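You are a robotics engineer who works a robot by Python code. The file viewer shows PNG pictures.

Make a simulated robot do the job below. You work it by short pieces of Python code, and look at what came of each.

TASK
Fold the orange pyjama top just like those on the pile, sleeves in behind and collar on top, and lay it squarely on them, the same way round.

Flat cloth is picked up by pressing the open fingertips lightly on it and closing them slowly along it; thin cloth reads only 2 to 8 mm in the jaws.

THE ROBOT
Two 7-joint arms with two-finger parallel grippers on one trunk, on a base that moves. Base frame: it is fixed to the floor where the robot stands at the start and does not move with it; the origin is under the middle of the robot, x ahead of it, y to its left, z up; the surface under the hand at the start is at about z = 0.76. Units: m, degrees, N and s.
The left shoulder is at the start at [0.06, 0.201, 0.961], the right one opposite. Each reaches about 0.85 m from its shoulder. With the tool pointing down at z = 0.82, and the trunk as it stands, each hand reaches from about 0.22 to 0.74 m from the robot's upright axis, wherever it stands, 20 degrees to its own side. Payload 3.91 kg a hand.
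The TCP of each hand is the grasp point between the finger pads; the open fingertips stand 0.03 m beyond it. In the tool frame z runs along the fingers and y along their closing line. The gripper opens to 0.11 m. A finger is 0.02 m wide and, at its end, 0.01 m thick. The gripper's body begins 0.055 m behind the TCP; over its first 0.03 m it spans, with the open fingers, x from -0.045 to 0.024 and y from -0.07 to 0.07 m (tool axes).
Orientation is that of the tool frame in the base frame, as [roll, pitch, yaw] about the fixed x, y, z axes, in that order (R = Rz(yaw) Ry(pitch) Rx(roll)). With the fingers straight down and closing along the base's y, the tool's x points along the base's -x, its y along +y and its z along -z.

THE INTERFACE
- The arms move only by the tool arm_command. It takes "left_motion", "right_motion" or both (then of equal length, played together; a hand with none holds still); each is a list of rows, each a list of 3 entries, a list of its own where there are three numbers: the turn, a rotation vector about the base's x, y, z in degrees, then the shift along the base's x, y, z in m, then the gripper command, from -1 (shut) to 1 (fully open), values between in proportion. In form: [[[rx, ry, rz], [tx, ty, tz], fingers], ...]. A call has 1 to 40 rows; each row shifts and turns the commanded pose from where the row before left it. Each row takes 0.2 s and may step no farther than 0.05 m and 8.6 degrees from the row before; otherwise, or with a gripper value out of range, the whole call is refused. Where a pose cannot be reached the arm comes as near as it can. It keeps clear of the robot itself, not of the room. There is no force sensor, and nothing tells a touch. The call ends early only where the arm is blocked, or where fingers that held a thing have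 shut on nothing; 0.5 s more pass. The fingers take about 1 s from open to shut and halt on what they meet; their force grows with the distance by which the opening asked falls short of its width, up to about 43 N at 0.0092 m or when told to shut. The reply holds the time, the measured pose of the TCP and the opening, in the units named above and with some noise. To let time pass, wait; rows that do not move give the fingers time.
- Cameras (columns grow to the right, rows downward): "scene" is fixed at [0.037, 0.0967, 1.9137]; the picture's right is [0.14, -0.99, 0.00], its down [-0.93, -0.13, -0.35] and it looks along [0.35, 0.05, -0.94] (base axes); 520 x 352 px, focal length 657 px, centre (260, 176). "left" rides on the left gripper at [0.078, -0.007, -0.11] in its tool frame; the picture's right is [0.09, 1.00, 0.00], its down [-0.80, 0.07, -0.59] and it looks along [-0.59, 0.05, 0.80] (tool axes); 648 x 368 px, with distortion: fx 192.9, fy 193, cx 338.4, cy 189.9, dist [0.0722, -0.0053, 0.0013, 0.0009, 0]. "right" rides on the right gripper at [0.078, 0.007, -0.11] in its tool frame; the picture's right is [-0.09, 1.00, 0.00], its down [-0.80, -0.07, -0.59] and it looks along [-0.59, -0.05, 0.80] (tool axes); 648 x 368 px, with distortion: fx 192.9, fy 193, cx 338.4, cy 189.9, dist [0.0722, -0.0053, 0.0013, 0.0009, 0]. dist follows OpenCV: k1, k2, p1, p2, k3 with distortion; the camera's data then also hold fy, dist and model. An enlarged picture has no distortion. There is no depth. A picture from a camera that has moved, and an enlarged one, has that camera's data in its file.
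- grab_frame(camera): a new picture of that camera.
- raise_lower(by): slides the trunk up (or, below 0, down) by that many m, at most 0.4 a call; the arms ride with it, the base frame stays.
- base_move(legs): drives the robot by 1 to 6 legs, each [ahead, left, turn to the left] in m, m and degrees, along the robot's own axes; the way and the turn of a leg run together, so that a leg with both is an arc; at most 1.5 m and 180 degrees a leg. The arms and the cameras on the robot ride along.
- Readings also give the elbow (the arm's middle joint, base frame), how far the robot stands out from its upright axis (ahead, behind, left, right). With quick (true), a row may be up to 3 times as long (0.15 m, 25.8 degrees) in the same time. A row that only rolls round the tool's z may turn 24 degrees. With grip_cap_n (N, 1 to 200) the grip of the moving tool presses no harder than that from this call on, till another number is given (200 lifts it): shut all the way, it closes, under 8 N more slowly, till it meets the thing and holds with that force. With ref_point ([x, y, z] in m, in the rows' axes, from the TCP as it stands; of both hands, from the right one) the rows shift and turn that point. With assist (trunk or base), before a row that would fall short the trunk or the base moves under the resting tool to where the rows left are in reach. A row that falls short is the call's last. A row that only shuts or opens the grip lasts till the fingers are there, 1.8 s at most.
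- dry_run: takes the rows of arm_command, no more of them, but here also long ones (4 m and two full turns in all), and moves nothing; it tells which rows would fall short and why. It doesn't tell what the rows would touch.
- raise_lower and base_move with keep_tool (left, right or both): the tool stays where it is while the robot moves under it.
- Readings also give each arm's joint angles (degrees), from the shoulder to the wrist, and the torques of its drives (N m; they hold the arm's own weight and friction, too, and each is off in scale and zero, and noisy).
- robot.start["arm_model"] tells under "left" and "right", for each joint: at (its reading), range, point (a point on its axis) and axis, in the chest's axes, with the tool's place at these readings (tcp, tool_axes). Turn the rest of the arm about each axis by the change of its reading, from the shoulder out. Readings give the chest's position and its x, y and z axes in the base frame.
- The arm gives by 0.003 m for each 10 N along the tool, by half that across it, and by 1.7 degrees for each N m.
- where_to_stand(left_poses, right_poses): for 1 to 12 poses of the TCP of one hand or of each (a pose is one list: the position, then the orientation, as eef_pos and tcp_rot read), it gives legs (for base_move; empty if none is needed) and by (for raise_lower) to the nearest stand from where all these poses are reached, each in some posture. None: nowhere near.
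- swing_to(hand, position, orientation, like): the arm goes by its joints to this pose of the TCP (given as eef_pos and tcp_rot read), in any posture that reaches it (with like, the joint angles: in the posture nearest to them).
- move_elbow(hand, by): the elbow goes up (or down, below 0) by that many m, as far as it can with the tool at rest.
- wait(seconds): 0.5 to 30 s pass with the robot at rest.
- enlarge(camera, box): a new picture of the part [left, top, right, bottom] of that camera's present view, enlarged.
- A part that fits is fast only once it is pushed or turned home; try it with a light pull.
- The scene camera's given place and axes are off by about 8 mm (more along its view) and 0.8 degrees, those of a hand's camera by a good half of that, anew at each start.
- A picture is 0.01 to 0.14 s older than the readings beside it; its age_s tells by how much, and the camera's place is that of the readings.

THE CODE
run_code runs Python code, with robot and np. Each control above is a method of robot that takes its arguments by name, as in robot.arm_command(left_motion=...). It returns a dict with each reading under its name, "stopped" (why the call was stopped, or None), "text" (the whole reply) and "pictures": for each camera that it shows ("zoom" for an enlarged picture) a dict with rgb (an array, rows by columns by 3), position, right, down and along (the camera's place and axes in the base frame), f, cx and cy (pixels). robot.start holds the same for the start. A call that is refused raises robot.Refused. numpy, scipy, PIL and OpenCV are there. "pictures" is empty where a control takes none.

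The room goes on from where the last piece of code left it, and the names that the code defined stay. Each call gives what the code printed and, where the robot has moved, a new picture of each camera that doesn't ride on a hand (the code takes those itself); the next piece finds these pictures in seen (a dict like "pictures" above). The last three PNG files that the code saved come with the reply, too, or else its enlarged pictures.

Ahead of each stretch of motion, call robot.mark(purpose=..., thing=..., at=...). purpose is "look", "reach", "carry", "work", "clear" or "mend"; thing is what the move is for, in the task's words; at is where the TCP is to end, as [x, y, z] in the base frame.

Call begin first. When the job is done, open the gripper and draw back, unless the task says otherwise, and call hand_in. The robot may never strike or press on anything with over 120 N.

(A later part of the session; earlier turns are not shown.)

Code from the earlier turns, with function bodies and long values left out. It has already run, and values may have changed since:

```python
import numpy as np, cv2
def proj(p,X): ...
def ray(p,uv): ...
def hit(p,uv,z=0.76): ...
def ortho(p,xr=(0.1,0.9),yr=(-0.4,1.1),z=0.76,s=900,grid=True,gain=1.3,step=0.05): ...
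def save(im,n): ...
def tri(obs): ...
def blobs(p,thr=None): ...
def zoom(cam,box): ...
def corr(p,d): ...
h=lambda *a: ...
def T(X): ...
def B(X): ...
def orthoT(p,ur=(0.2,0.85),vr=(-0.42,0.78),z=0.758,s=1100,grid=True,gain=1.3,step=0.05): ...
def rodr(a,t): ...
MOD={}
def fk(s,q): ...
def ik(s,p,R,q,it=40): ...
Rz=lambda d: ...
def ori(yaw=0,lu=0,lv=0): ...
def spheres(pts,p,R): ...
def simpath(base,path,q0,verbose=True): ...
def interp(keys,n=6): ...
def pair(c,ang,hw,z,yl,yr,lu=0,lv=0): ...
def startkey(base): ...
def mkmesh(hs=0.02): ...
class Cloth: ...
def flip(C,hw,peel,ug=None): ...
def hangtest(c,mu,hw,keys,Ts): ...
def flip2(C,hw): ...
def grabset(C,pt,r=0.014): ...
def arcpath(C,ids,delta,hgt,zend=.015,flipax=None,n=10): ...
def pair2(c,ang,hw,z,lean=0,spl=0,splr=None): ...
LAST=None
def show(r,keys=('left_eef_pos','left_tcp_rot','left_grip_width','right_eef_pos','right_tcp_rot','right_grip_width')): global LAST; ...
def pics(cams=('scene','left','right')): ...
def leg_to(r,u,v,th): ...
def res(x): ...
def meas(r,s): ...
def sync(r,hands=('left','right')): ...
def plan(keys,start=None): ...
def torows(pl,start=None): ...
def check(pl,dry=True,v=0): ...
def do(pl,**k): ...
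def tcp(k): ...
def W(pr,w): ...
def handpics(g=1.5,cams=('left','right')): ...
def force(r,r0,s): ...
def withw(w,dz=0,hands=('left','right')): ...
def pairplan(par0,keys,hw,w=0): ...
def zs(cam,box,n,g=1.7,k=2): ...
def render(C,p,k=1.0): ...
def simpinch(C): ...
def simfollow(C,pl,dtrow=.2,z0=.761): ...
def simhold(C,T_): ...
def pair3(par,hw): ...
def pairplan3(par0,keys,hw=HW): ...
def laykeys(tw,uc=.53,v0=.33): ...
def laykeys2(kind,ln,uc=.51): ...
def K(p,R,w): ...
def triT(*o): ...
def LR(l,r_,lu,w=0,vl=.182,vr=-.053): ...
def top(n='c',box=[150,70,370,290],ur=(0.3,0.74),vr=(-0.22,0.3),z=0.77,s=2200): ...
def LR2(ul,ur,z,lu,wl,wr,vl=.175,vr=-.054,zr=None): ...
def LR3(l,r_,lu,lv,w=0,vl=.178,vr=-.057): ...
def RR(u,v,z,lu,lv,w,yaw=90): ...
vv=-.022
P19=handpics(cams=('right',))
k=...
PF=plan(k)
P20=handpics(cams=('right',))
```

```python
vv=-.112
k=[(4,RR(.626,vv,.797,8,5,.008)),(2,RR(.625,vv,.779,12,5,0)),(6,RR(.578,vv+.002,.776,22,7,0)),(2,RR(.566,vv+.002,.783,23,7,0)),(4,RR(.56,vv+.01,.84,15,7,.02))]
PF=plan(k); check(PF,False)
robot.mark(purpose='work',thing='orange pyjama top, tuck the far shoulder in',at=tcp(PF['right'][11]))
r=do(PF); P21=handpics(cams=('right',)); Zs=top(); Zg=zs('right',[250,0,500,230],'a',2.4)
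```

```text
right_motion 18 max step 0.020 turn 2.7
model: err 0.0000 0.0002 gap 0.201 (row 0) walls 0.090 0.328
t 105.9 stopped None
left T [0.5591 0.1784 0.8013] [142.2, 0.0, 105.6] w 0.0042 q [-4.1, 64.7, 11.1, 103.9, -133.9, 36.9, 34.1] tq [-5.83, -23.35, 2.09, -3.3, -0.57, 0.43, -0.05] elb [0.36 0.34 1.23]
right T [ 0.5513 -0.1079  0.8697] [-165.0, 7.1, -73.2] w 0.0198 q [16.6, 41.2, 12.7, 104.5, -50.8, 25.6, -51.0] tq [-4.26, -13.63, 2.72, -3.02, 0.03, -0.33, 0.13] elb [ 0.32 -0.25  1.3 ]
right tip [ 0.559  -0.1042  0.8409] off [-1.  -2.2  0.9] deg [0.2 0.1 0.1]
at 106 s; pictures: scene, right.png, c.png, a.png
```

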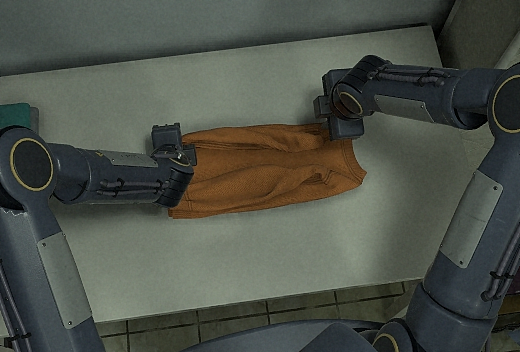

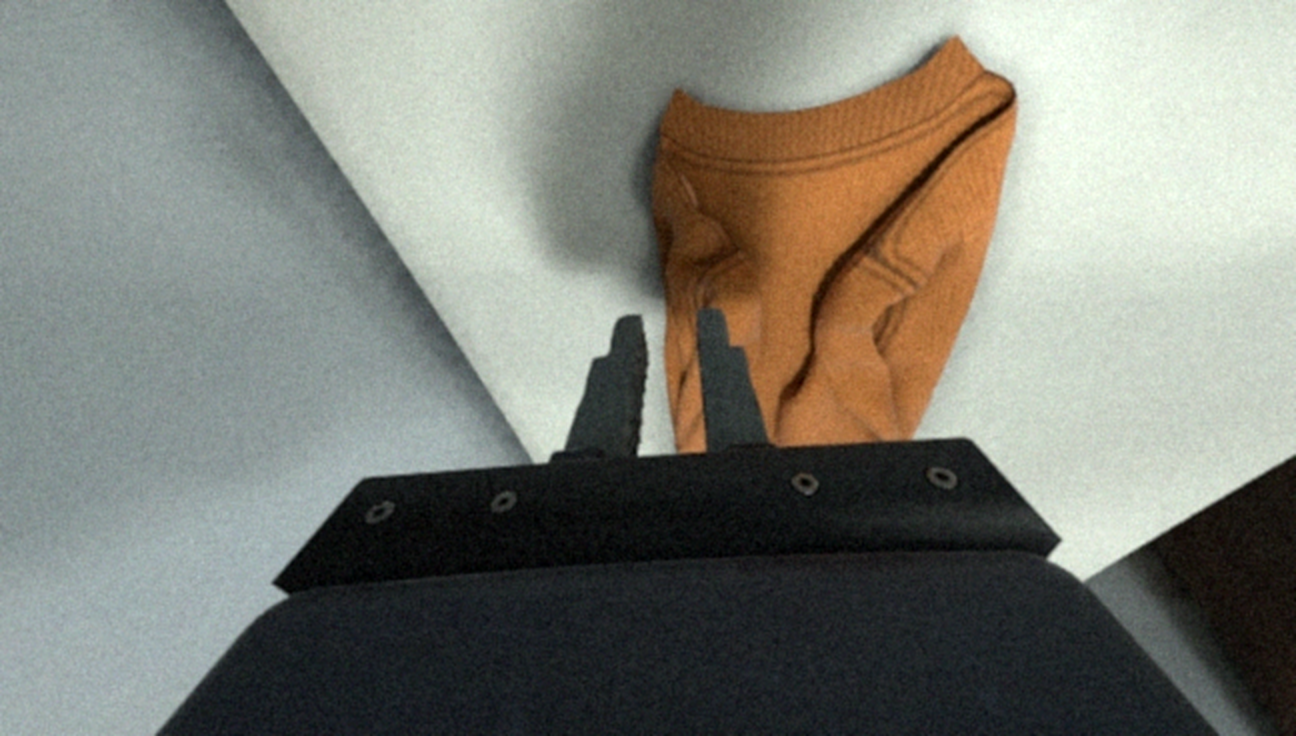

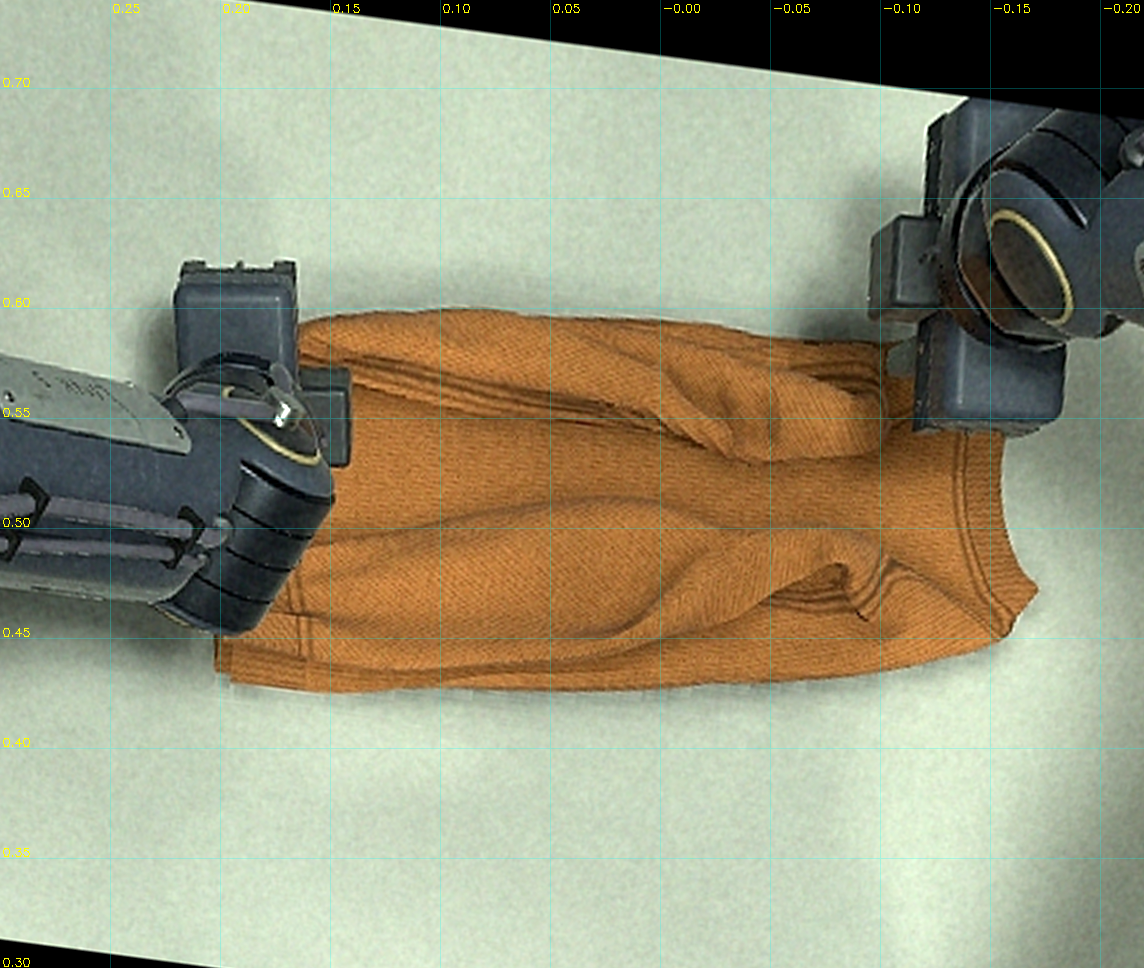

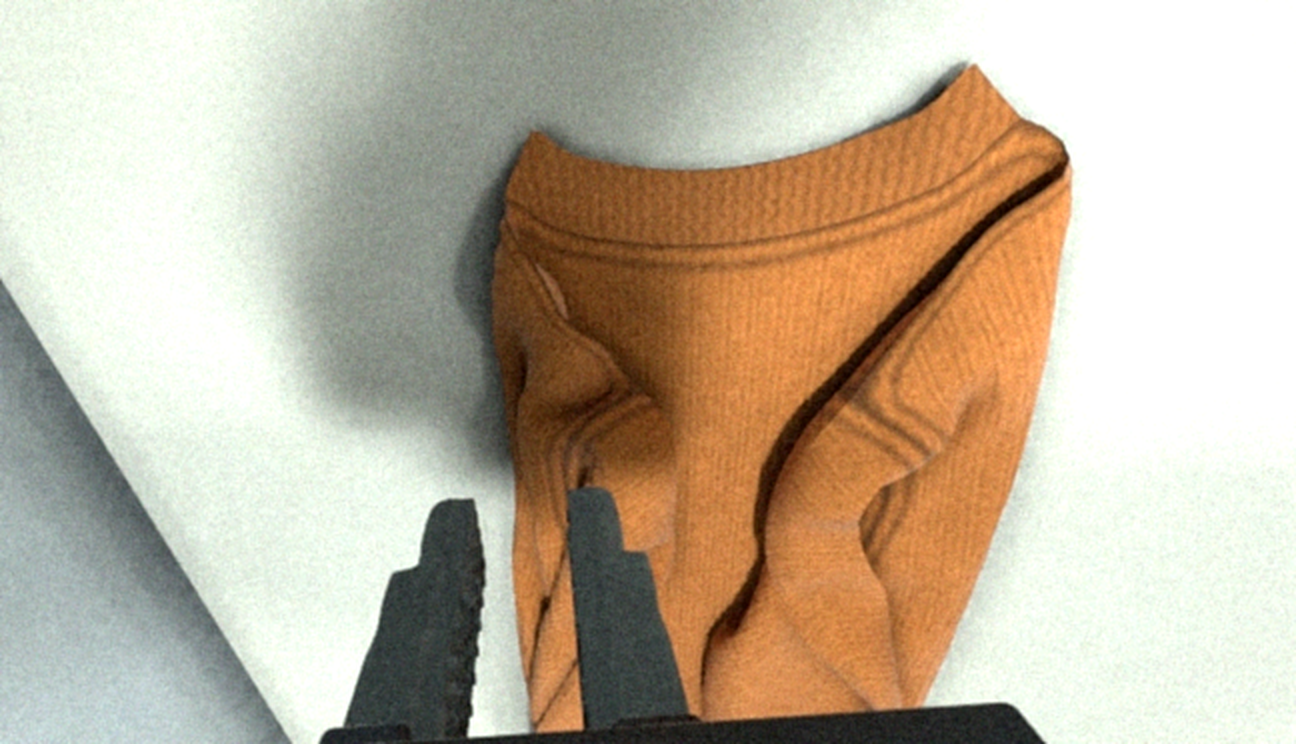

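```python
def NF(uc,v,z,sep,ln=30,lf=0,lv=0,wn=0,wf=None,lvn=None):
    return {'left':K([uc-sep/2,v,z],ori(0,ln,lv if lvn is None else lvn),wn),'right':K([uc+sep/2,v,z],ori(0,lf,lv),wn if wf is None else wf)}
def tcpkeys(k): return {s:(k[s][0]-.03*k[s][1][:,2],k[s][1]) for s in k}
qn={s:np.radians(LAST[s+'_joint angles']) for s in MOD}
qs={'left':np.radians([-20,35,10,110,-55,50,20.]),'right':np.radians([5,45,5,85,5,55,5.])}
def chestgap(base,q):
    Rb=Rz(base[2]); g=9
    cs=np.array([[.06,y,-.12] for y in (-.15,-.075,0,.075,.15)]+[[.058,y,-.02] for y in (-.2,.2)])
    for s in q:
        p,R,pts,J=fk(s,q[s]); sp=spheres(pts,p,R)[6:]
        g=min(g,(np.linalg.norm(sp[:,None,:3]-cs[None],axis=2)-sp[:,None,3]-.09).min())
    return g
seq=[NF(.51,.188,.86,.124),NF(.51,.188,.761,.124),NF(.57,.30,.83,.124,30,0,8),NF(.60,.60,.815,.124,30,0,12),NF(.60,.50,.90,.124,30,0,12),NF(.605,.27,.761,.12),NF(.605,.42,.96,.12,30,0,5),NF(.605,.59,.825,.12,30,0,0)]
res_=[]
for ub in (0.0,0.05):
  for vb in (.12,.19,.26):
    for th in (15,30,45):
        base=(ub,vb,th,1.08); keys=[tcpkeys(k) for k in seq]; o,q=simpath(base,[keys[0]]*2+interp(keys,4),qs,0); o=o[2:]
        print(base,'err %.3f %.3f gap %.3f@%d walls %.3f %.3f'%(o[:,0].max(),o[:,1].max(),o[:,2].min(),o[:,2].argmin(),o[:,3].min(),o[:,4].min()))
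```

```text
(0.0, 0.12, 15, 1.08) err 0.000 0.485 gap -0.028@17 walls 0.068 0.054
(0.0, 0.12, 30, 1.08) err 0.000 0.488 gap -0.012@23 walls 0.065 0.054
(0.0, 0.12, 45, 1.08) err 0.000 0.439 gap -0.011@13 walls 0.065 0.054
(0.0, 0.19, 15, 1.08) err 0.000 0.450 gap -0.035@23 walls 0.065 0.054
(0.0, 0.19, 30, 1.08) err 0.000 0.435 gap -0.013@13 walls 0.065 0.046
(0.0, 0.19, 45, 1.08) err 0.000 0.307 gap -0.006@11 walls 0.065 0.054
(0.0, 0.26, 15, 1.08) err 0.000 0.423 gap -0.030@25 walls 0.065 0.054
(0.0, 0.26, 30, 1.08) err 0.000 0.338 gap -0.021@11 walls 0.065 0.020
(0.0, 0.26, 45, 1.08) err 0.000 0.000 gap -0.008@1 walls 0.065 0.029
(0.05, 0.12, 15, 1.08) err 0.000 0.452 gap -0.020@9 walls 0.065 0.054
(0.05, 0.12, 30, 1.08) err 0.000 0.456 gap -0.014@10 walls 0.065 0.054
(0.05, 0.12, 45, 1.08) err 0.000 0.374 gap -0.004@11 walls 0.065 0.054
(0.05, 0.19, 15, 1.08) err 0.000 0.418 gap -0.019@10 walls 0.065 0.054
(0.05, 0.19, 30, 1.08) err 0.000 0.375 gap -0.011@11 walls 0.065 0.054
(0.05, 0.19, 45, 1.08) err 0.000 0.089 gap 0.009@27 walls 0.065 0.052
(0.05, 0.26, 15, 1.08) err 0.000 0.364 gap -0.020@12 walls 0.065 0.054
(0.05, 0.26, 30, 1.08) err 0.000 0.109 gap -0.002@19 walls 0.065 0.054
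(0.05, 0.26, 45, 1.08) err 0.000 0.000 gap -0.026@0 walls 0.065 0.021
at 106 s; pictures: none, as the robot has not moved
```

```python
def simpath2(base,path,q0):
    Rb=Rz(base[2]); o=np.array([base[0],base[1],base[3]]); q=dict(q0); out=[]; Q=[]
    for w in path:
        sp={};er={}
        for s in ('left','right'):
            q[s],er[s]=ik(s,Rb.T@(np.array(w[s][0])-o),Rb.T@w[s][1],q[s]); p,R,pts,J=fk(s,q[s]); sp[s]=spheres(pts@Rb.T+o,Rb@p+o,Rb@R)
        a,b=sp['left'],sp['right']; D=(np.linalg.norm(a[:,None,:3]-b[None,:,:3],axis=2)-a[:,None,3]-b[None,:,3]); D[-2:,-2:]+=1
        al=np.vstack([a,b]); ij=np.unravel_index(D.argmin(),D.shape)
        out.append((max(er.values()),D.min(),ij[0],ij[1],0.78-(al[:,0]+al[:,3]).max(),0.72-(al[:,1]+al[:,3]).max(),chestgap(base,q),np.degrees(q['right'][3]),np.degrees(q['left'][3]))); Q.append(dict(q))
    return np.array(out),Q
def mkseq(ln,lf,lv,yr=0,lvn=None):
    def f(uc,v,z,sep,l): 
        k=NF(uc,v,z,sep,ln,lf,l); k['right']=K(k['right'][0],ori(yr,lf,l),0); return k
    return [f(.51,.188,.86,.124,0),f(.51,.188,.761,.124,0),f(.57,.30,.83,.124,lv/2),f(.60,.60,.815,.124,lv),f(.60,.50,.90,.124,lv),f(.605,.27,.761,.12,0),f(.605,.42,.96,.12,0),f(.605,.59,.825,.12,0)]
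qs={'left':np.radians([-20,35,20,110,-55,50,20.]),'right':np.radians([5,45,-25,85,15,55,45.])}
for yr,ln,lf in ((0,32,0),(180,22,3)):
  q_=dict(qs)
  if yr: q_['right']=qs['right']-np.radians([0,0,0,0,0,0,170])
  for base in [(0.03,.26,50,1.08),(0.05,.22,55,1.08),(0.03,.24,60,1.08),(0.06,.18,65,1.08),(0.03,.2,70,1.08)]:
    keys=[tcpkeys(k) for k in mkseq(ln,lf,12,yr)]; o,Q=simpath2(base,[keys[0]]*2+interp(keys,3),q_); o=o[2:]
    print(yr,base,'err %.3f'%o[:,0].max(),'gaps',o[2::3,1].round(3),o[o[:,1].argmin(),2:4],'walls %.3f %.3f chest %.3f minq4 %.0f %.0f'%(o[:,4].min(),o[:,5].min(),o[:,6].min(),o[:,7].min(),o[:,8].min()))
    print('    ',np.degrees(Q[4]['left']).round(),np.degrees(Q[4]['right']).round())
```

```text
0 (0.03, 0.26, 50, 1.08) err 0.000 gaps [-0.025  0.038  0.046  0.046  0.042  0.043  0.042] [9. 1.] walls 0.065 0.023 chest -0.059 minq4 42 66
     [-75.  85.   7.  82. -85.  24. 103.] [ 31.  38. -24. 113.   3.  17.  -0.]
0 (0.05, 0.22, 55, 1.08) err 0.000 gaps [-0.028  0.045  0.046  0.046  0.042  0.043  0.042] [10.  0.] walls 0.065 0.047 chest -0.062 minq4 43 66
     [-75.  83.   4.  89. -98.  20. 114.] [ 31.  37. -24. 118.   4.  13.   3.]
0 (0.03, 0.24, 60, 1.08) err 0.000 gaps [-0.049  0.021  0.046  0.046  0.035  0.043  0.042] [9. 0.] walls 0.065 0.053 chest -0.083 minq4 50 56
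     [-77.  86.   9.  80. -86.  22.  98.] [ 43.  34. -23. 115.  10.  15. -10.]
0 (0.06, 0.18, 65, 1.08) err 0.000 gaps [-0.031  0.037  0.046  0.046  0.042  0.043  0.042] [10.  0.] walls 0.065 0.054 chest -0.073 minq4 48 51
     [ -75.   82.    7.   91. -108.   18.  115.] [ 40.  34. -23. 122.  10.  10.  -2.]
0 (0.03, 0.2, 70, 1.08) err 0.000 gaps [-0.058  0.013  0.046  0.046  0.03   0.042  0.042] [9. 0.] walls 0.065 0.054 chest -0.093 minq4 51 34
     [-78.  86.  10.  81. -89.  18.  92.] [ 52.  33. -22. 117.  19.  14. -16.]
180 (0.03, 0.26, 50, 1.08) err 0.000 gaps [-0.006  0.06   0.068  0.067  0.066  0.049  0.065] [9. 1.] walls 0.020 0.035 chest -0.025 minq4 46 55
     [-66.  87.  17.  74. -65.  34.  74.] [  34.   37.  -20.  115.  -10.   12. -169.]
180 (0.05, 0.22, 55, 1.08) err 0.000 gaps [-0.005  0.063  0.068  0.068  0.066  0.055  0.066] [10.  1.] walls 0.020 0.054 chest -0.033 minq4 47 55
     [-66.  84.  15.  82. -69.  29.  76.] [  32.   36.  -22.  120.   -9.    8. -165.]
180 (0.03, 0.24, 60, 1.08) err 0.000 gaps [-0.02   0.043  0.068  0.068  0.057  0.053  0.066] [9. 1.] walls 0.020 0.054 chest -0.051 minq4 54 42
     [-69.  89.  20.  72. -65.  34.  67.] [  50.   33.  -14.  118.  -13.   10. -168.]
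180 (0.06, 0.18, 65, 1.08) err 0.000 gaps [-0.009  0.056  0.068  0.068  0.066  0.058  0.066] [10.  1.] walls 0.020 0.054 chest -0.047 minq4 51 36
     [-67.  84.  17.  83. -71.  27.  70.] [  41.   33.  -20.  124.   -4.    5. -169.]
180 (0.03, 0.2, 70, 1.08) err 0.025 gaps [-0.029  0.033  0.068  0.068  0.044  0.056  0.067] [9. 1.] walls 0.020 0.054 chest -0.062 minq4 54 3
     [-70.  90.  23.  72. -66.  33.  59.] [  62.   31.  -10.  119.  -13.    9. -167.]
at 106 s; pictures: none, as the robot has not moved
```

```python
def LL(u,v,z,lu,lv,w,yaw=-90): return {'left':K([u,v,z],ori(yaw,lu,lv),w)}
k=[(3,{**LL(.572,.179,.781,38,0,.022),**RR(.56,-.10,.842,14,7,.022,88)}),
   (3,{**LL(.545,.18,.812,38,0,.03),**RR(.565,-.08,.848,11,6,.025,72)}),
   (7,{**LL(.465,.192,.83,32,-3,.036,-40),**RR(.58,.06,.855,3,0,.033,25)}),
   (6,{**LL(.448,.193,.81,30,-8,.038,0),**RR(.577,.19,.82,0,-8,.038,0)})]
PF=plan(k); check(PF,True,3)
```

```text
left_motion 19 max step 0.017 turn 7.3
right_motion 19 max step 0.025 turn 6.8
0 err 0.000 0.000 gap 0.204 wall 0.174 0.328 [  -4   65   11  104 -134   37   34] [ 16  42  12 104 -51  26 -50] [0.36 0.33 1.22] [ 0.33 -0.25  1.3 ]
3 err 0.000 0.000 gap 0.196 wall 0.169 0.325 [  -4   63   12  107 -134   38   35] [ 14  42  12 102 -47  29 -45] [0.36 0.34 1.24] [ 0.33 -0.24  1.3 ]
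6 err 0.000 0.000 gap 0.158 wall 0.157 0.310 [  -3   57   15  114 -131   41   41] [  7  44   9  98 -42  34 -29] [0.34 0.35 1.26] [ 0.34 -0.21  1.3 ]
9 err 0.000 0.000 gap 0.123 wall 0.147 0.278 [   3   54   22  122 -129   44   59] [ -5  50   4  90 -36  41  -6] [0.33 0.38 1.26] [ 0.36 -0.15  1.3 ]
12 err 0.000 0.000 gap 0.110 wall 0.144 0.246 [  11   53   29  127 -128   46   77] [-15  58   1  78 -28  50  15] [0.32 0.42 1.26] [ 0.37 -0.09  1.28]
15 err 0.000 0.000 gap 0.072 wall 0.150 0.218 [  17   55   35  128 -129   48   94] [-24  67  -2  67 -25  58  31] [0.31 0.44 1.24] [ 0.37 -0.03  1.25]
18 err 0.000 0.000 gap 0.050 wall 0.153 0.188 [  25   61   39  128 -133   50  111] [-30  80  -4  49 -21  68  45] [0.31 0.47 1.2 ] [0.37 0.04 1.2 ]
model: err 0.0001 0.0001 gap 0.050 (row 18) walls 0.144 0.188
every row is in reach
at 106 s; pictures: scene
```

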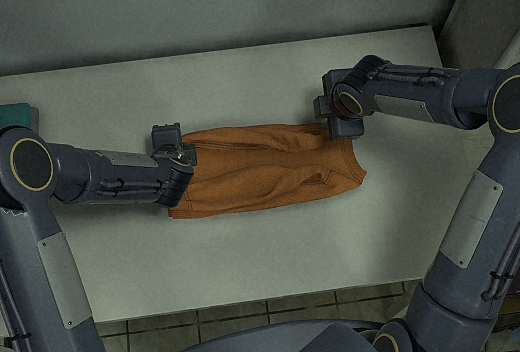

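```python
def curbase():
    cp=T(LAST['chest position']); return np.array([cp[0],cp[1],LAST['robot x, y, heading'][2]-15.8,cp[2]])
def rep(name,o,Q):
    print(name,'err %.3f gap %.3f'%(o[:,0].max(),o[:,1].min()),o[o[:,1].argmin(),2:4],'walls %.3f %.3f chest %.3f'%(o[:,4].min(),o[:,5].min(),o[:,6].min()),np.degrees(Q[-1]['left']).round(),np.degrees(Q[-1]['right']).round())
    return Q[-1]
b0=curbase(); qn={s:np.radians(LAST[s+'_joint angles']) for s in MOD}
o,Q=simpath2(b0,[tcpkeys({s:PF[s][i] for s in PF}) for i in range(19)],qn); qa=rep('approach',o,Q)
H0=NF(.512,.178,.763,.128,30,0,-8); H1=NF(.548,.30,.80,.128,32,3,14)
o,Q=simpath2(b0,interp([tcpkeys({s:PF[s][-1] for s in PF}),tcpkeys(H0),tcpkeys(H1)],4),qa); qb=rep('first drag',o,Q)
for b1 in ([.04,.25,48,1.08],[.05,.27,42,1.08],[.06,.23,52,1.08]):
    print(b1); q=qb; O=[]
    for t in np.linspace(0,1,9)[1:]:
        o,Q=simpath2(b0+(np.array(b1)-b0)*t,[tcpkeys(H1)],q); q=Q[-1]; O.append(o[0])
    q=rep('  base',np.array(O),Q)
    H2=NF(.60,.587,.805,.128,30,0,8); H3=NF(.60,.50,.89,.128,30,0,8); S0=NF(.608,.255,.762,.12,30,0,0); S1=NF(.608,.42,.95,.12,30,0,0); S2=NF(.605,.59,.825,.12,30,0,-5)
    for nm,a,b in (('pile',H1,H2),('back',H2,H3),('S0',H3,S0),('S1',S0,S1),('S2',S1,S2)):
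        o,Q=simpath2(b1,interp([tcpkeys(a),tcpkeys(b)],5),q); q=rep('  '+nm,o,Q)
```

```text
approach err 0.000 gap 0.050 [16. 18.] walls 0.144 0.188 chest 0.126 [  25.   61.   39.  128. -133.   50.  111.] [-30.  80.  -4.  49. -21.  68.  45.]
first drag err 0.000 gap 0.041 [16. 18.] walls 0.128 0.189 chest 0.123 [  22.   59.   31.  122. -130.   60.  102.] [-26.  90.   6.  33. -16.  58.  39.]
[0.04, 0.25, 48, 1.08]
  base err 0.000 gap 0.041 [16. 18.] walls 0.128 0.161 chest 0.033 [ -37.   92.   44.   86. -115.   68.   84.] [ 37.  36.   2. 108. -12.  20.  21.]
  pile err 0.000 gap 0.042 [16. 18.] walls 0.066 -0.006 chest 0.076 [  -5.   81.   40.   76. -100.   43.   40.] [  4.  68.  -6.  50. -11.  55.  46.]
  back err 0.000 gap 0.046 [16. 18.] walls 0.066 0.000 chest 0.203 [-14.  74.  45.  82. -95.  53.  48.] [  7.  49.  -6.  69. -11.  54.  42.]
  S0 err 0.000 gap 0.038 [16. 18.] walls 0.062 0.053 chest 0.090 [ -39.   98.   43.   67. -104.   49.   71.] [ 30.  46. -10.  91. -16.  33.  24.]
  S1 err 0.000 gap 0.038 [16. 18.] walls 0.062 0.057 chest 0.103 [-20.  73.  53.  78. -85.  57.  45.] [  6.  39. -10.  73. -15.  64.  40.]
  S2 err 0.000 gap 0.038 [16. 18.] walls 0.063 -0.029 chest 0.201 [  2.  84.  51.  70. -83.  44.  18.] [  0.  77. -10.  30. -15.  77.  50.]
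[0.05, 0.27, 42, 1.08]
  base err 0.000 gap 0.041 [16. 18.] walls 0.128 0.152 chest 0.033 [ -34.   91.   44.   89. -114.   71.   90.] [ 31.  37.   1. 108. -14.  20.  22.]
  pile err 0.000 gap 0.042 [16. 18.] walls 0.066 -0.035 chest 0.071 [  -0.   76.   38.   86. -105.   43.   52.] [ -1.  70.  -5.  50. -11.  55.  47.]
  back err 0.000 gap 0.046 [16. 18.] walls 0.066 -0.028 chest 0.204 [-10.  70.  44.  90. -97.  53.  57.] [  2.  51.  -5.  69. -12.  54.  42.]
  S0 err 0.000 gap 0.038 [16. 18.] walls 0.062 0.030 chest 0.095 [ -36.   97.   42.   72. -108.   51.   79.] [ 24.  48. -11.  91. -18.  33.  25.]
  S1 err 0.000 gap 0.038 [16. 18.] walls 0.062 0.031 chest 0.107 [-16.  69.  52.  85. -87.  57.  54.] [  1.  41.  -9.  73. -15.  64.  40.]
  S2 err 0.000 gap 0.038 [16. 18.] walls 0.063 -0.064 chest 0.202 [  8.  78.  48.  81. -88.  41.  30.] [ -5.  79.  -9.  30. -15.  77.  50.]
[0.06, 0.23, 52, 1.08]
  base err 0.000 gap 0.041 [16. 18.] walls 0.128 0.163 chest 0.017 [ -36.   91.   44.   90. -116.   67.   85.] [ 39.  33.   1. 113. -13.  16.  23.]
  pile err 0.000 gap 0.042 [16. 18.] walls 0.066 0.010 chest 0.063 [ -6.  81.  40.  76. -98.  41.  36.] [  5.  65.  -7.  55. -10.  52.  49.]
  back err 0.000 gap 0.046 [16. 18.] walls 0.066 0.015 chest 0.203 [-15.  74.  45.  83. -94.  51.  45.] [  8.  46.  -7.  74. -10.  51.  44.]
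  S0 err 0.000 gap 0.038 [16. 18.] walls 0.062 0.064 chest 0.075 [ -39.   97.   42.   72. -106.   47.   73.] [ 31.  44. -12.  96. -15.  29.  26.]
  S1 err 0.000 gap 0.038 [16. 18.] walls 0.062 0.068 chest 0.090 [-20.  72.  52.  80. -84.  55.  43.] [  6.  35. -12.  79. -14.  62.  43.]
  S2 err 0.000 gap 0.038 [16. 18.] walls 0.063 -0.011 chest 0.201 [  1.  84.  51.  69. -80.  44.  13.] [  1.  73. -11.  37. -14.  73.  53.]
at 106 s; pictures: none, as the robot has not moved
```

```python
def swivel(s,q,by):
    p,R,pts,J=fk(s,q); z0=pts[3][2]
    for i in range(200):
        n=np.linalg.svd(fk(s,q)[3])[2][-1]; z=fk(s,q)[2][3][2]; dz=fk(s,q+n*.01)[2][3][2]-z
        if abs(dz)<1e-4 or (z-z0)/by>=1: break
        q,_=ik(s,p,R,q+n*.02*np.sign(dz*by))
    return q,fk(s,q)[2][3][2]-z0
for b1,by in (([.05,.235,50,1.08],.05),([.05,.235,50,1.08],.09),([.06,.22,54,1.08],.07)):
    print(b1,by); q=qb; O=[]
    for t in np.linspace(0,1,9)[1:]:
        o,Q=simpath2(b0+(np.array(b1)-b0)*t,[tcpkeys(H1)],q); q=Q[-1]; O.append(o[0])
    q=rep('  base',np.array(O),Q); q=dict(q); q['left'],dz=swivel('left',q['left'],by); print('  raised',dz,np.degrees(q['left']).round())
    S2=NF(.605,.59,.825,.12,30,0,0)
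    for nm,a,b in (('stay',H1,H1),('pile',H1,H2),('back',H2,H3),('S0',H3,S0),('S1',S0,S1),('S2',S1,S2)):
        o,Q=simpath2(b1,interp([tcpkeys(a),tcpkeys(b)],5),q); q=rep('  '+nm,o,Q)
```

```text
[0.05, 0.235, 50, 1.08] 0.05
  base err 0.000 gap 0.041 [16. 18.] walls 0.128 0.163 chest 0.027 [ -36.   91.   44.   89. -116.   67.   84.] [ 37.  35.   1. 110. -12.  18.  23.]
  raised 0.052227078388931605 [ -45.   84.   31.   89. -106.   56.   89.]
  stay err 0.000 gap 0.041 [16. 18.] walls 0.128 0.206 chest 0.027 [ -45.   84.   31.   89. -106.   56.   89.] [ 37.  35.   1. 110. -12.  18.  23.]
  pile err 0.000 gap 0.042 [16. 18.] walls 0.066 0.034 chest 0.072 [-13.  76.  27.  76. -88.  32.  38.] [  5.  67.  -6.  51. -10.  54.  48.]
  back err 0.000 gap 0.046 [16. 18.] walls 0.066 0.041 chest 0.206 [-22.  68.  31.  83. -83.  41.  46.] [  7.  48.  -7.  71. -11.  53.  44.]
  S0 err 0.000 gap 0.038 [16. 18.] walls 0.062 0.097 chest 0.078 [-46.  92.  29.  70. -94.  38.  74.] [ 30.  45. -11.  93. -16.  31.  26.]
  S1 err 0.000 gap 0.038 [16. 18.] walls 0.062 0.089 chest 0.093 [-25.  67.  41.  79. -73.  47.  42.] [  6.  38. -11.  75. -15.  63.  42.]
  S2 err 0.000 gap 0.038 [16. 18.] walls 0.063 0.008 chest 0.204 [ -6.  78.  37.  71. -76.  36.  20.] [  1.  72.  -9.  40. -13.  68.  51.]
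[0.05, 0.235, 50, 1.08] 0.09
  base err 0.000 gap 0.041 [16. 18.] walls 0.128 0.163 chest 0.027 [ -36.   91.   44.   89. -116.   67.   84.] [ 37.  35.   1. 110. -12.  18.  23.]
  raised 0.09021018317312485 [-55.  79.  17.  89. -97.  43.  92.]
  stay err 0.000 gap 0.041 [16. 18.] walls 0.128 0.253 chest 0.019 [-55.  79.  17.  89. -97.  43.  92.] [ 37.  35.   1. 110. -12.  18.  23.]
  pile err 0.000 gap 0.042 [16. 18.] walls 0.066 0.062 chest 0.072 [-19.  74.  16.  76. -77.  25.  36.] [  5.  67.  -6.  51. -10.  54.  48.]
  back err 0.000 gap 0.046 [16. 18.] walls 0.066 0.071 chest 0.207 [-29.  65.  20.  83. -73.  34.  43.] [  7.  48.  -7.  71. -11.  53.  44.]
  S0 err 0.000 gap 0.038 [16. 18.] walls 0.062 0.133 chest 0.063 [-53.  89.  17.  70. -81.  29.  74.] [ 30.  45. -11.  93. -16.  31.  26.]
  S1 err 0.000 gap 0.038 [16. 18.] walls 0.062 0.114 chest 0.086 [-31.  64.  31.  79. -64.  42.  38.] [  6.  38. -11.  75. -15.  63.  42.]
  S2 err 0.000 gap 0.038 [16. 18.] walls 0.063 0.024 chest 0.205 [-10.  75.  29.  71. -66.  31.  17.] [  1.  72.  -9.  40. -13.  68.  51.]
[0.06, 0.22, 54, 1.08] 0.07
  base err 0.000 gap 0.041 [16. 18.] walls 0.128 0.167 chest 0.018 [ -36.   91.   44.   90. -117.   66.   83.] [ 40.  33.   1. 113. -12.  16.  24.]
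  raised 0.07174248056517625 [ -50.   82.   25.   90. -104.   49.   90.]
  stay err 0.000 gap 0.041 [16. 18.] walls 0.128 0.234 chest 0.017 [ -50.   82.   25.   90. -104.   49.   90.] [ 40.  33.   1. 113. -12.  16.  24.]
  pile err 0.000 gap 0.042 [16. 18.] walls 0.066 0.058 chest 0.064 [-17.  77.  23.  73. -80.  29.  32.] [ 7. 65. -7. 55. -9. 52. 49.]
  back err 0.000 gap 0.046 [16. 18.] walls 0.066 0.066 chest 0.206 [-26.  68.  27.  81. -77.  37.  40.] [  9.  45.  -8.  74. -10.  51.  45.]
  S0 err 0.000 gap 0.038 [16. 18.] walls 0.062 0.124 chest 0.060 [-50.  90.  23.  71. -88.  32.  73.] [ 32.  43. -12.  97. -15.  29.  26.]
  S1 err 0.000 gap 0.038 [16. 18.] walls 0.062 0.113 chest 0.079 [-29.  66.  37.  78. -68.  44.  36.] [  8.  35. -12.  79. -14.  62.  43.]
  S2 err 0.000 gap 0.038 [16. 18.] walls 0.063 0.030 chest 0.204 [-10.  79.  35.  68. -69.  35.  13.] [  3.  68. -10.  45. -12.  65.  52.]
at 106 s; pictures: none, as the robot has not moved
```

```python
robot.mark(purpose='reach',thing='orange pyjama top, hem corners',at=tcp(PF['left'][-1]))
r=do(PF); P22=handpics(); Zs=top()
```

```text
t 110.9 stopped None
left T [0.4321 0.1965 0.8365] [-171.3, 29.8, -162.0] w 0.0361 q [23.1, 59.2, 38.1, 128.9, -132.3, 48.9, 112.2] tq [-4.89, -17.93, 2.94, -1.85, -0.61, 0.09, -0.06] elb [0.31 0.47 1.2 ]
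right T [0.5763 0.1923 0.8502] [-172.1, 0.1, -164.1] w 0.0377 q [-30.3, 78.2, -5.2, 50.9, -20.7, 66.8, 44.9] tq [-5.72, -19.55, 0.71, -5.35, -0.06, 0.09, 0.02] elb [0.37 0.04 1.2 ]
left tip [0.447  0.1925 0.8108] off [-1.  -0.5  0.8] deg [ 0.1  0.1 -0.1]
right tip [0.5764 0.1882 0.8205] off [-0.6 -1.8  0.5] deg [ 0.1 -0.1  0.1]
at 111 s; pictures: scene, left.png, right.png, c.png
```

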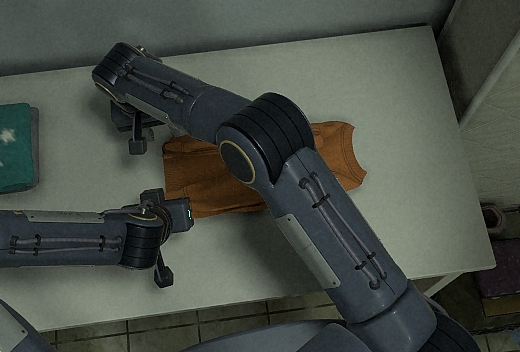

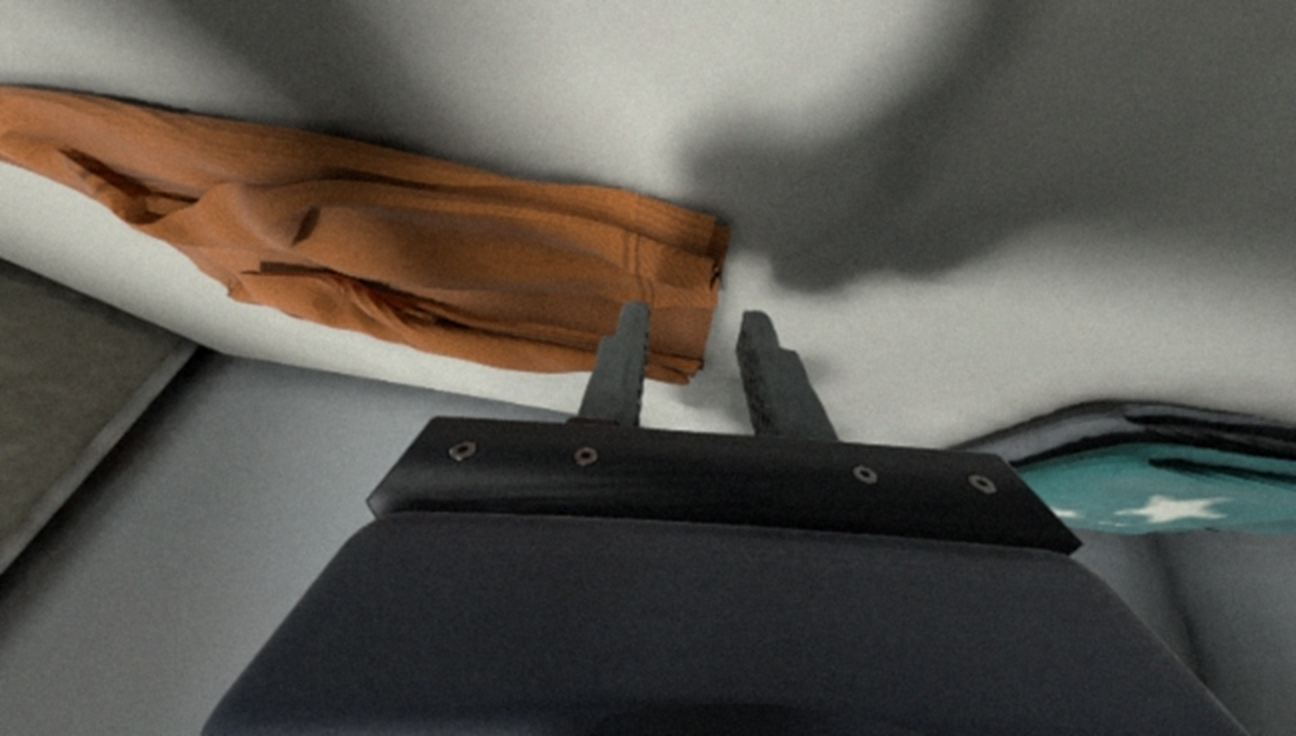

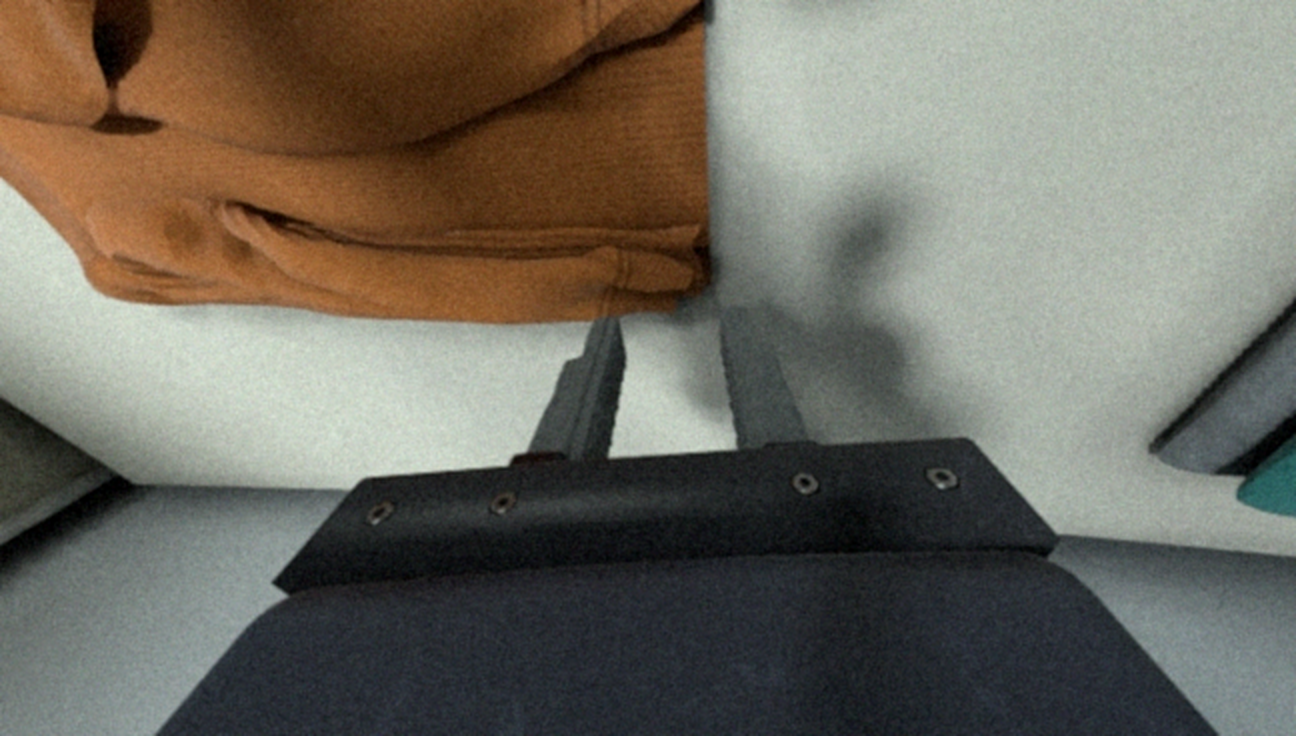

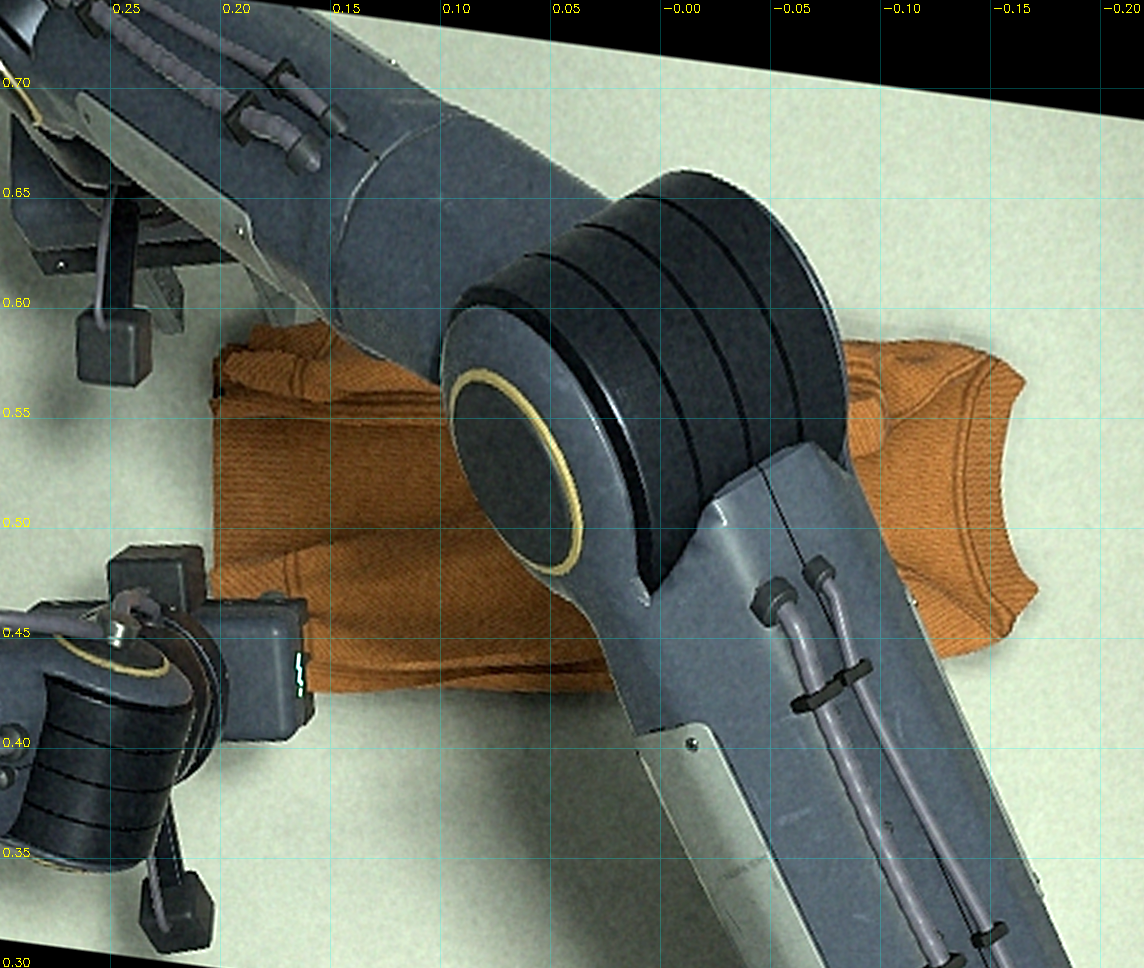

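```python
Zf=zs('left',[270,80,390,200],'a',2.0); Zg=zs('right',[260,80,390,180],'b',2.6)
a=orthoT(Zf,(0.41,0.52),(0.13,0.23),z=0.768,s=6000,gain=2,step=0.01); b=orthoT(Zg,(0.51,0.62),(0.13,0.23),z=0.768,s=6000,gain=2.6,step=0.01)
n=min(len(a),len(b)); save(np.hstack([a[:n],b[:n]]),'c.png')
```

```text
at 111 s; pictures: a.png, b.png, c.png
```

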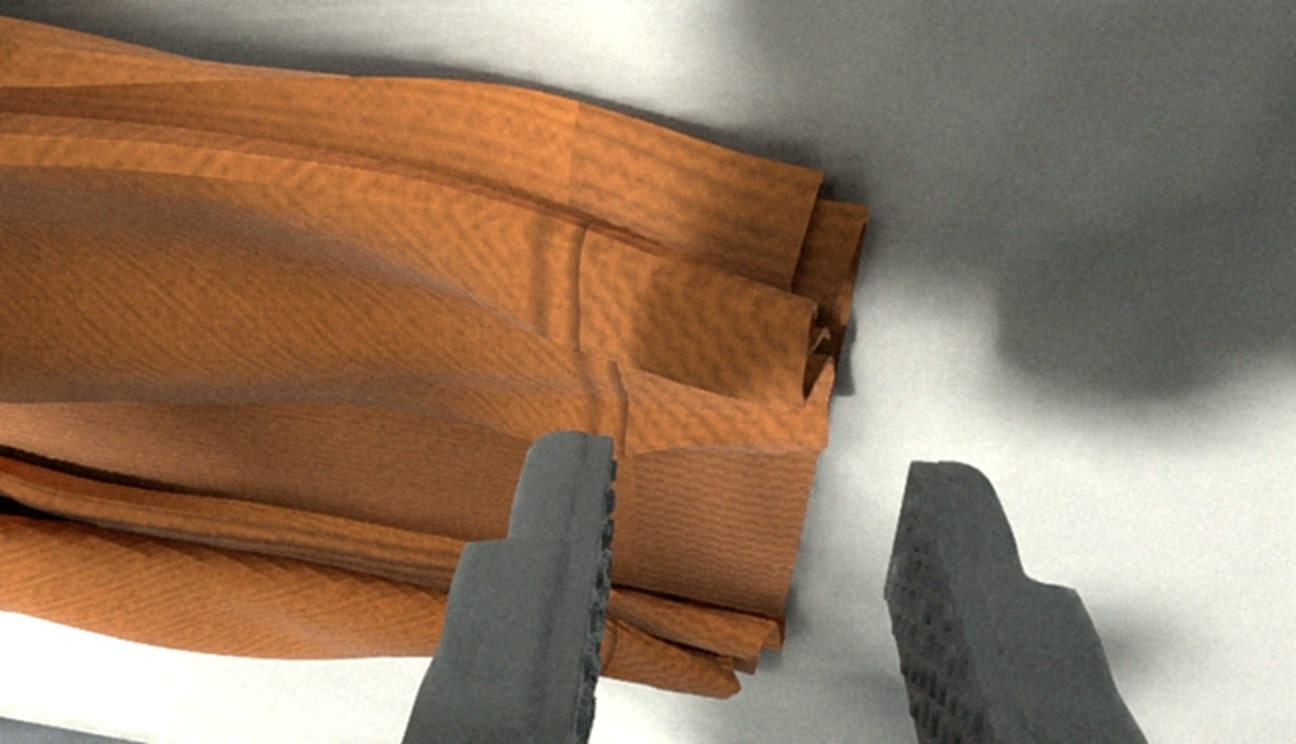

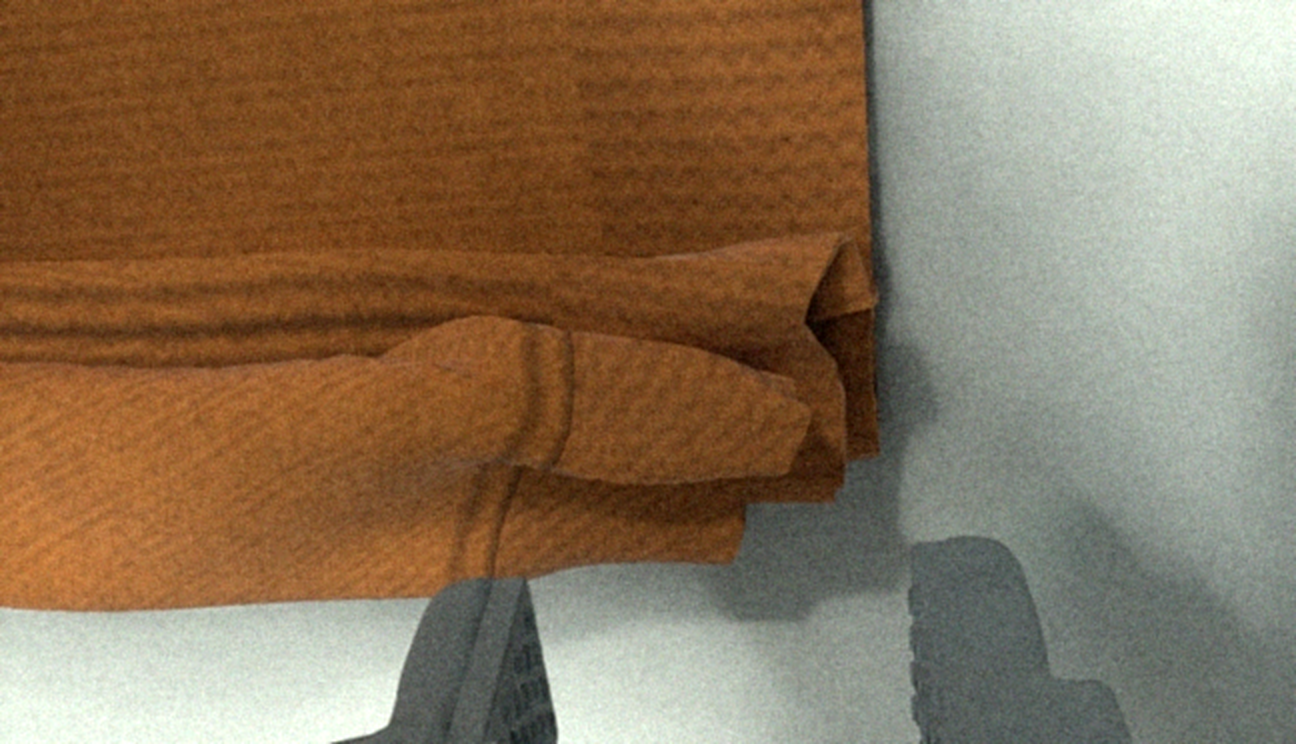

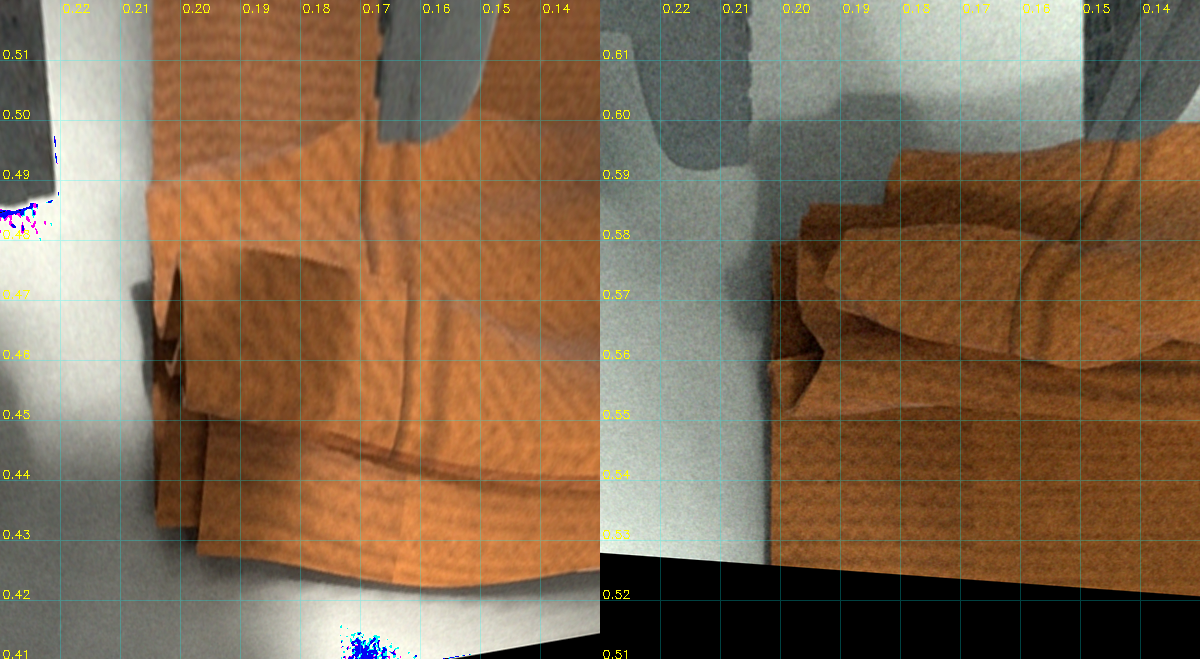

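```python
def HK(vn,vf,z,wn,wf,lv=-8,un=.453,uf=.574): return {'left':K([un,vn,z+.0048],ori(0,30,lv),wn),'right':K([uf,vf,z],ori(0,0,lv),wf)}
k=[(5,HK(.1945,.1905,.763,.037,.038)),(1,HK(.1942,.1902,.762,.037,.038)),(4,HK(.184,.179,.7616,.014,.014)),(2,HK(.180,.175,.7618,0,0)),(1,HK(.180,.175,.7618,0,0))]
pl=plan(k); check(pl,False); r=do(pl); P23=handpics()
```

```text
left_motion 13 max step 0.014 turn 0.0
right_motion 13 max step 0.019 turn 0.0
model: err 0.0002 0.0001 gap 0.037 (row 4) walls 0.154 0.188
t 113.6 stopped None
left T [0.437  0.184  0.7941] [-171.2, 30.1, -161.8] w 0.0039 q [23.0, 68.7, 35.4, 124.9, -140.0, 52.4, 114.6] tq [-4.91, -17.49, 2.76, -0.5, -0.26, -0.24, -0.02] elb [0.33 0.46 1.16]
right T [0.5742 0.1788 0.7959] [-172.0, 0.3, -164.3] w 0.0055 q [-28.2, 82.3, -6.3, 52.6, -21.2, 60.4, 45.3] tq [-2.87, -15.56, -0.16, -2.81, -0.24, -0.01, 0.02] elb [0.38 0.04 1.18]
left tip [0.452  0.18   0.7685] off [-1.   0.   1.9] deg [ 0.  -0.2  0.1]
right tip [0.5743 0.1746 0.7662] off [ 0.3 -0.4  4.4] deg [-0.  -0.3 -0.1]
at 114 s; pictures: scene, left.png, right.png
```

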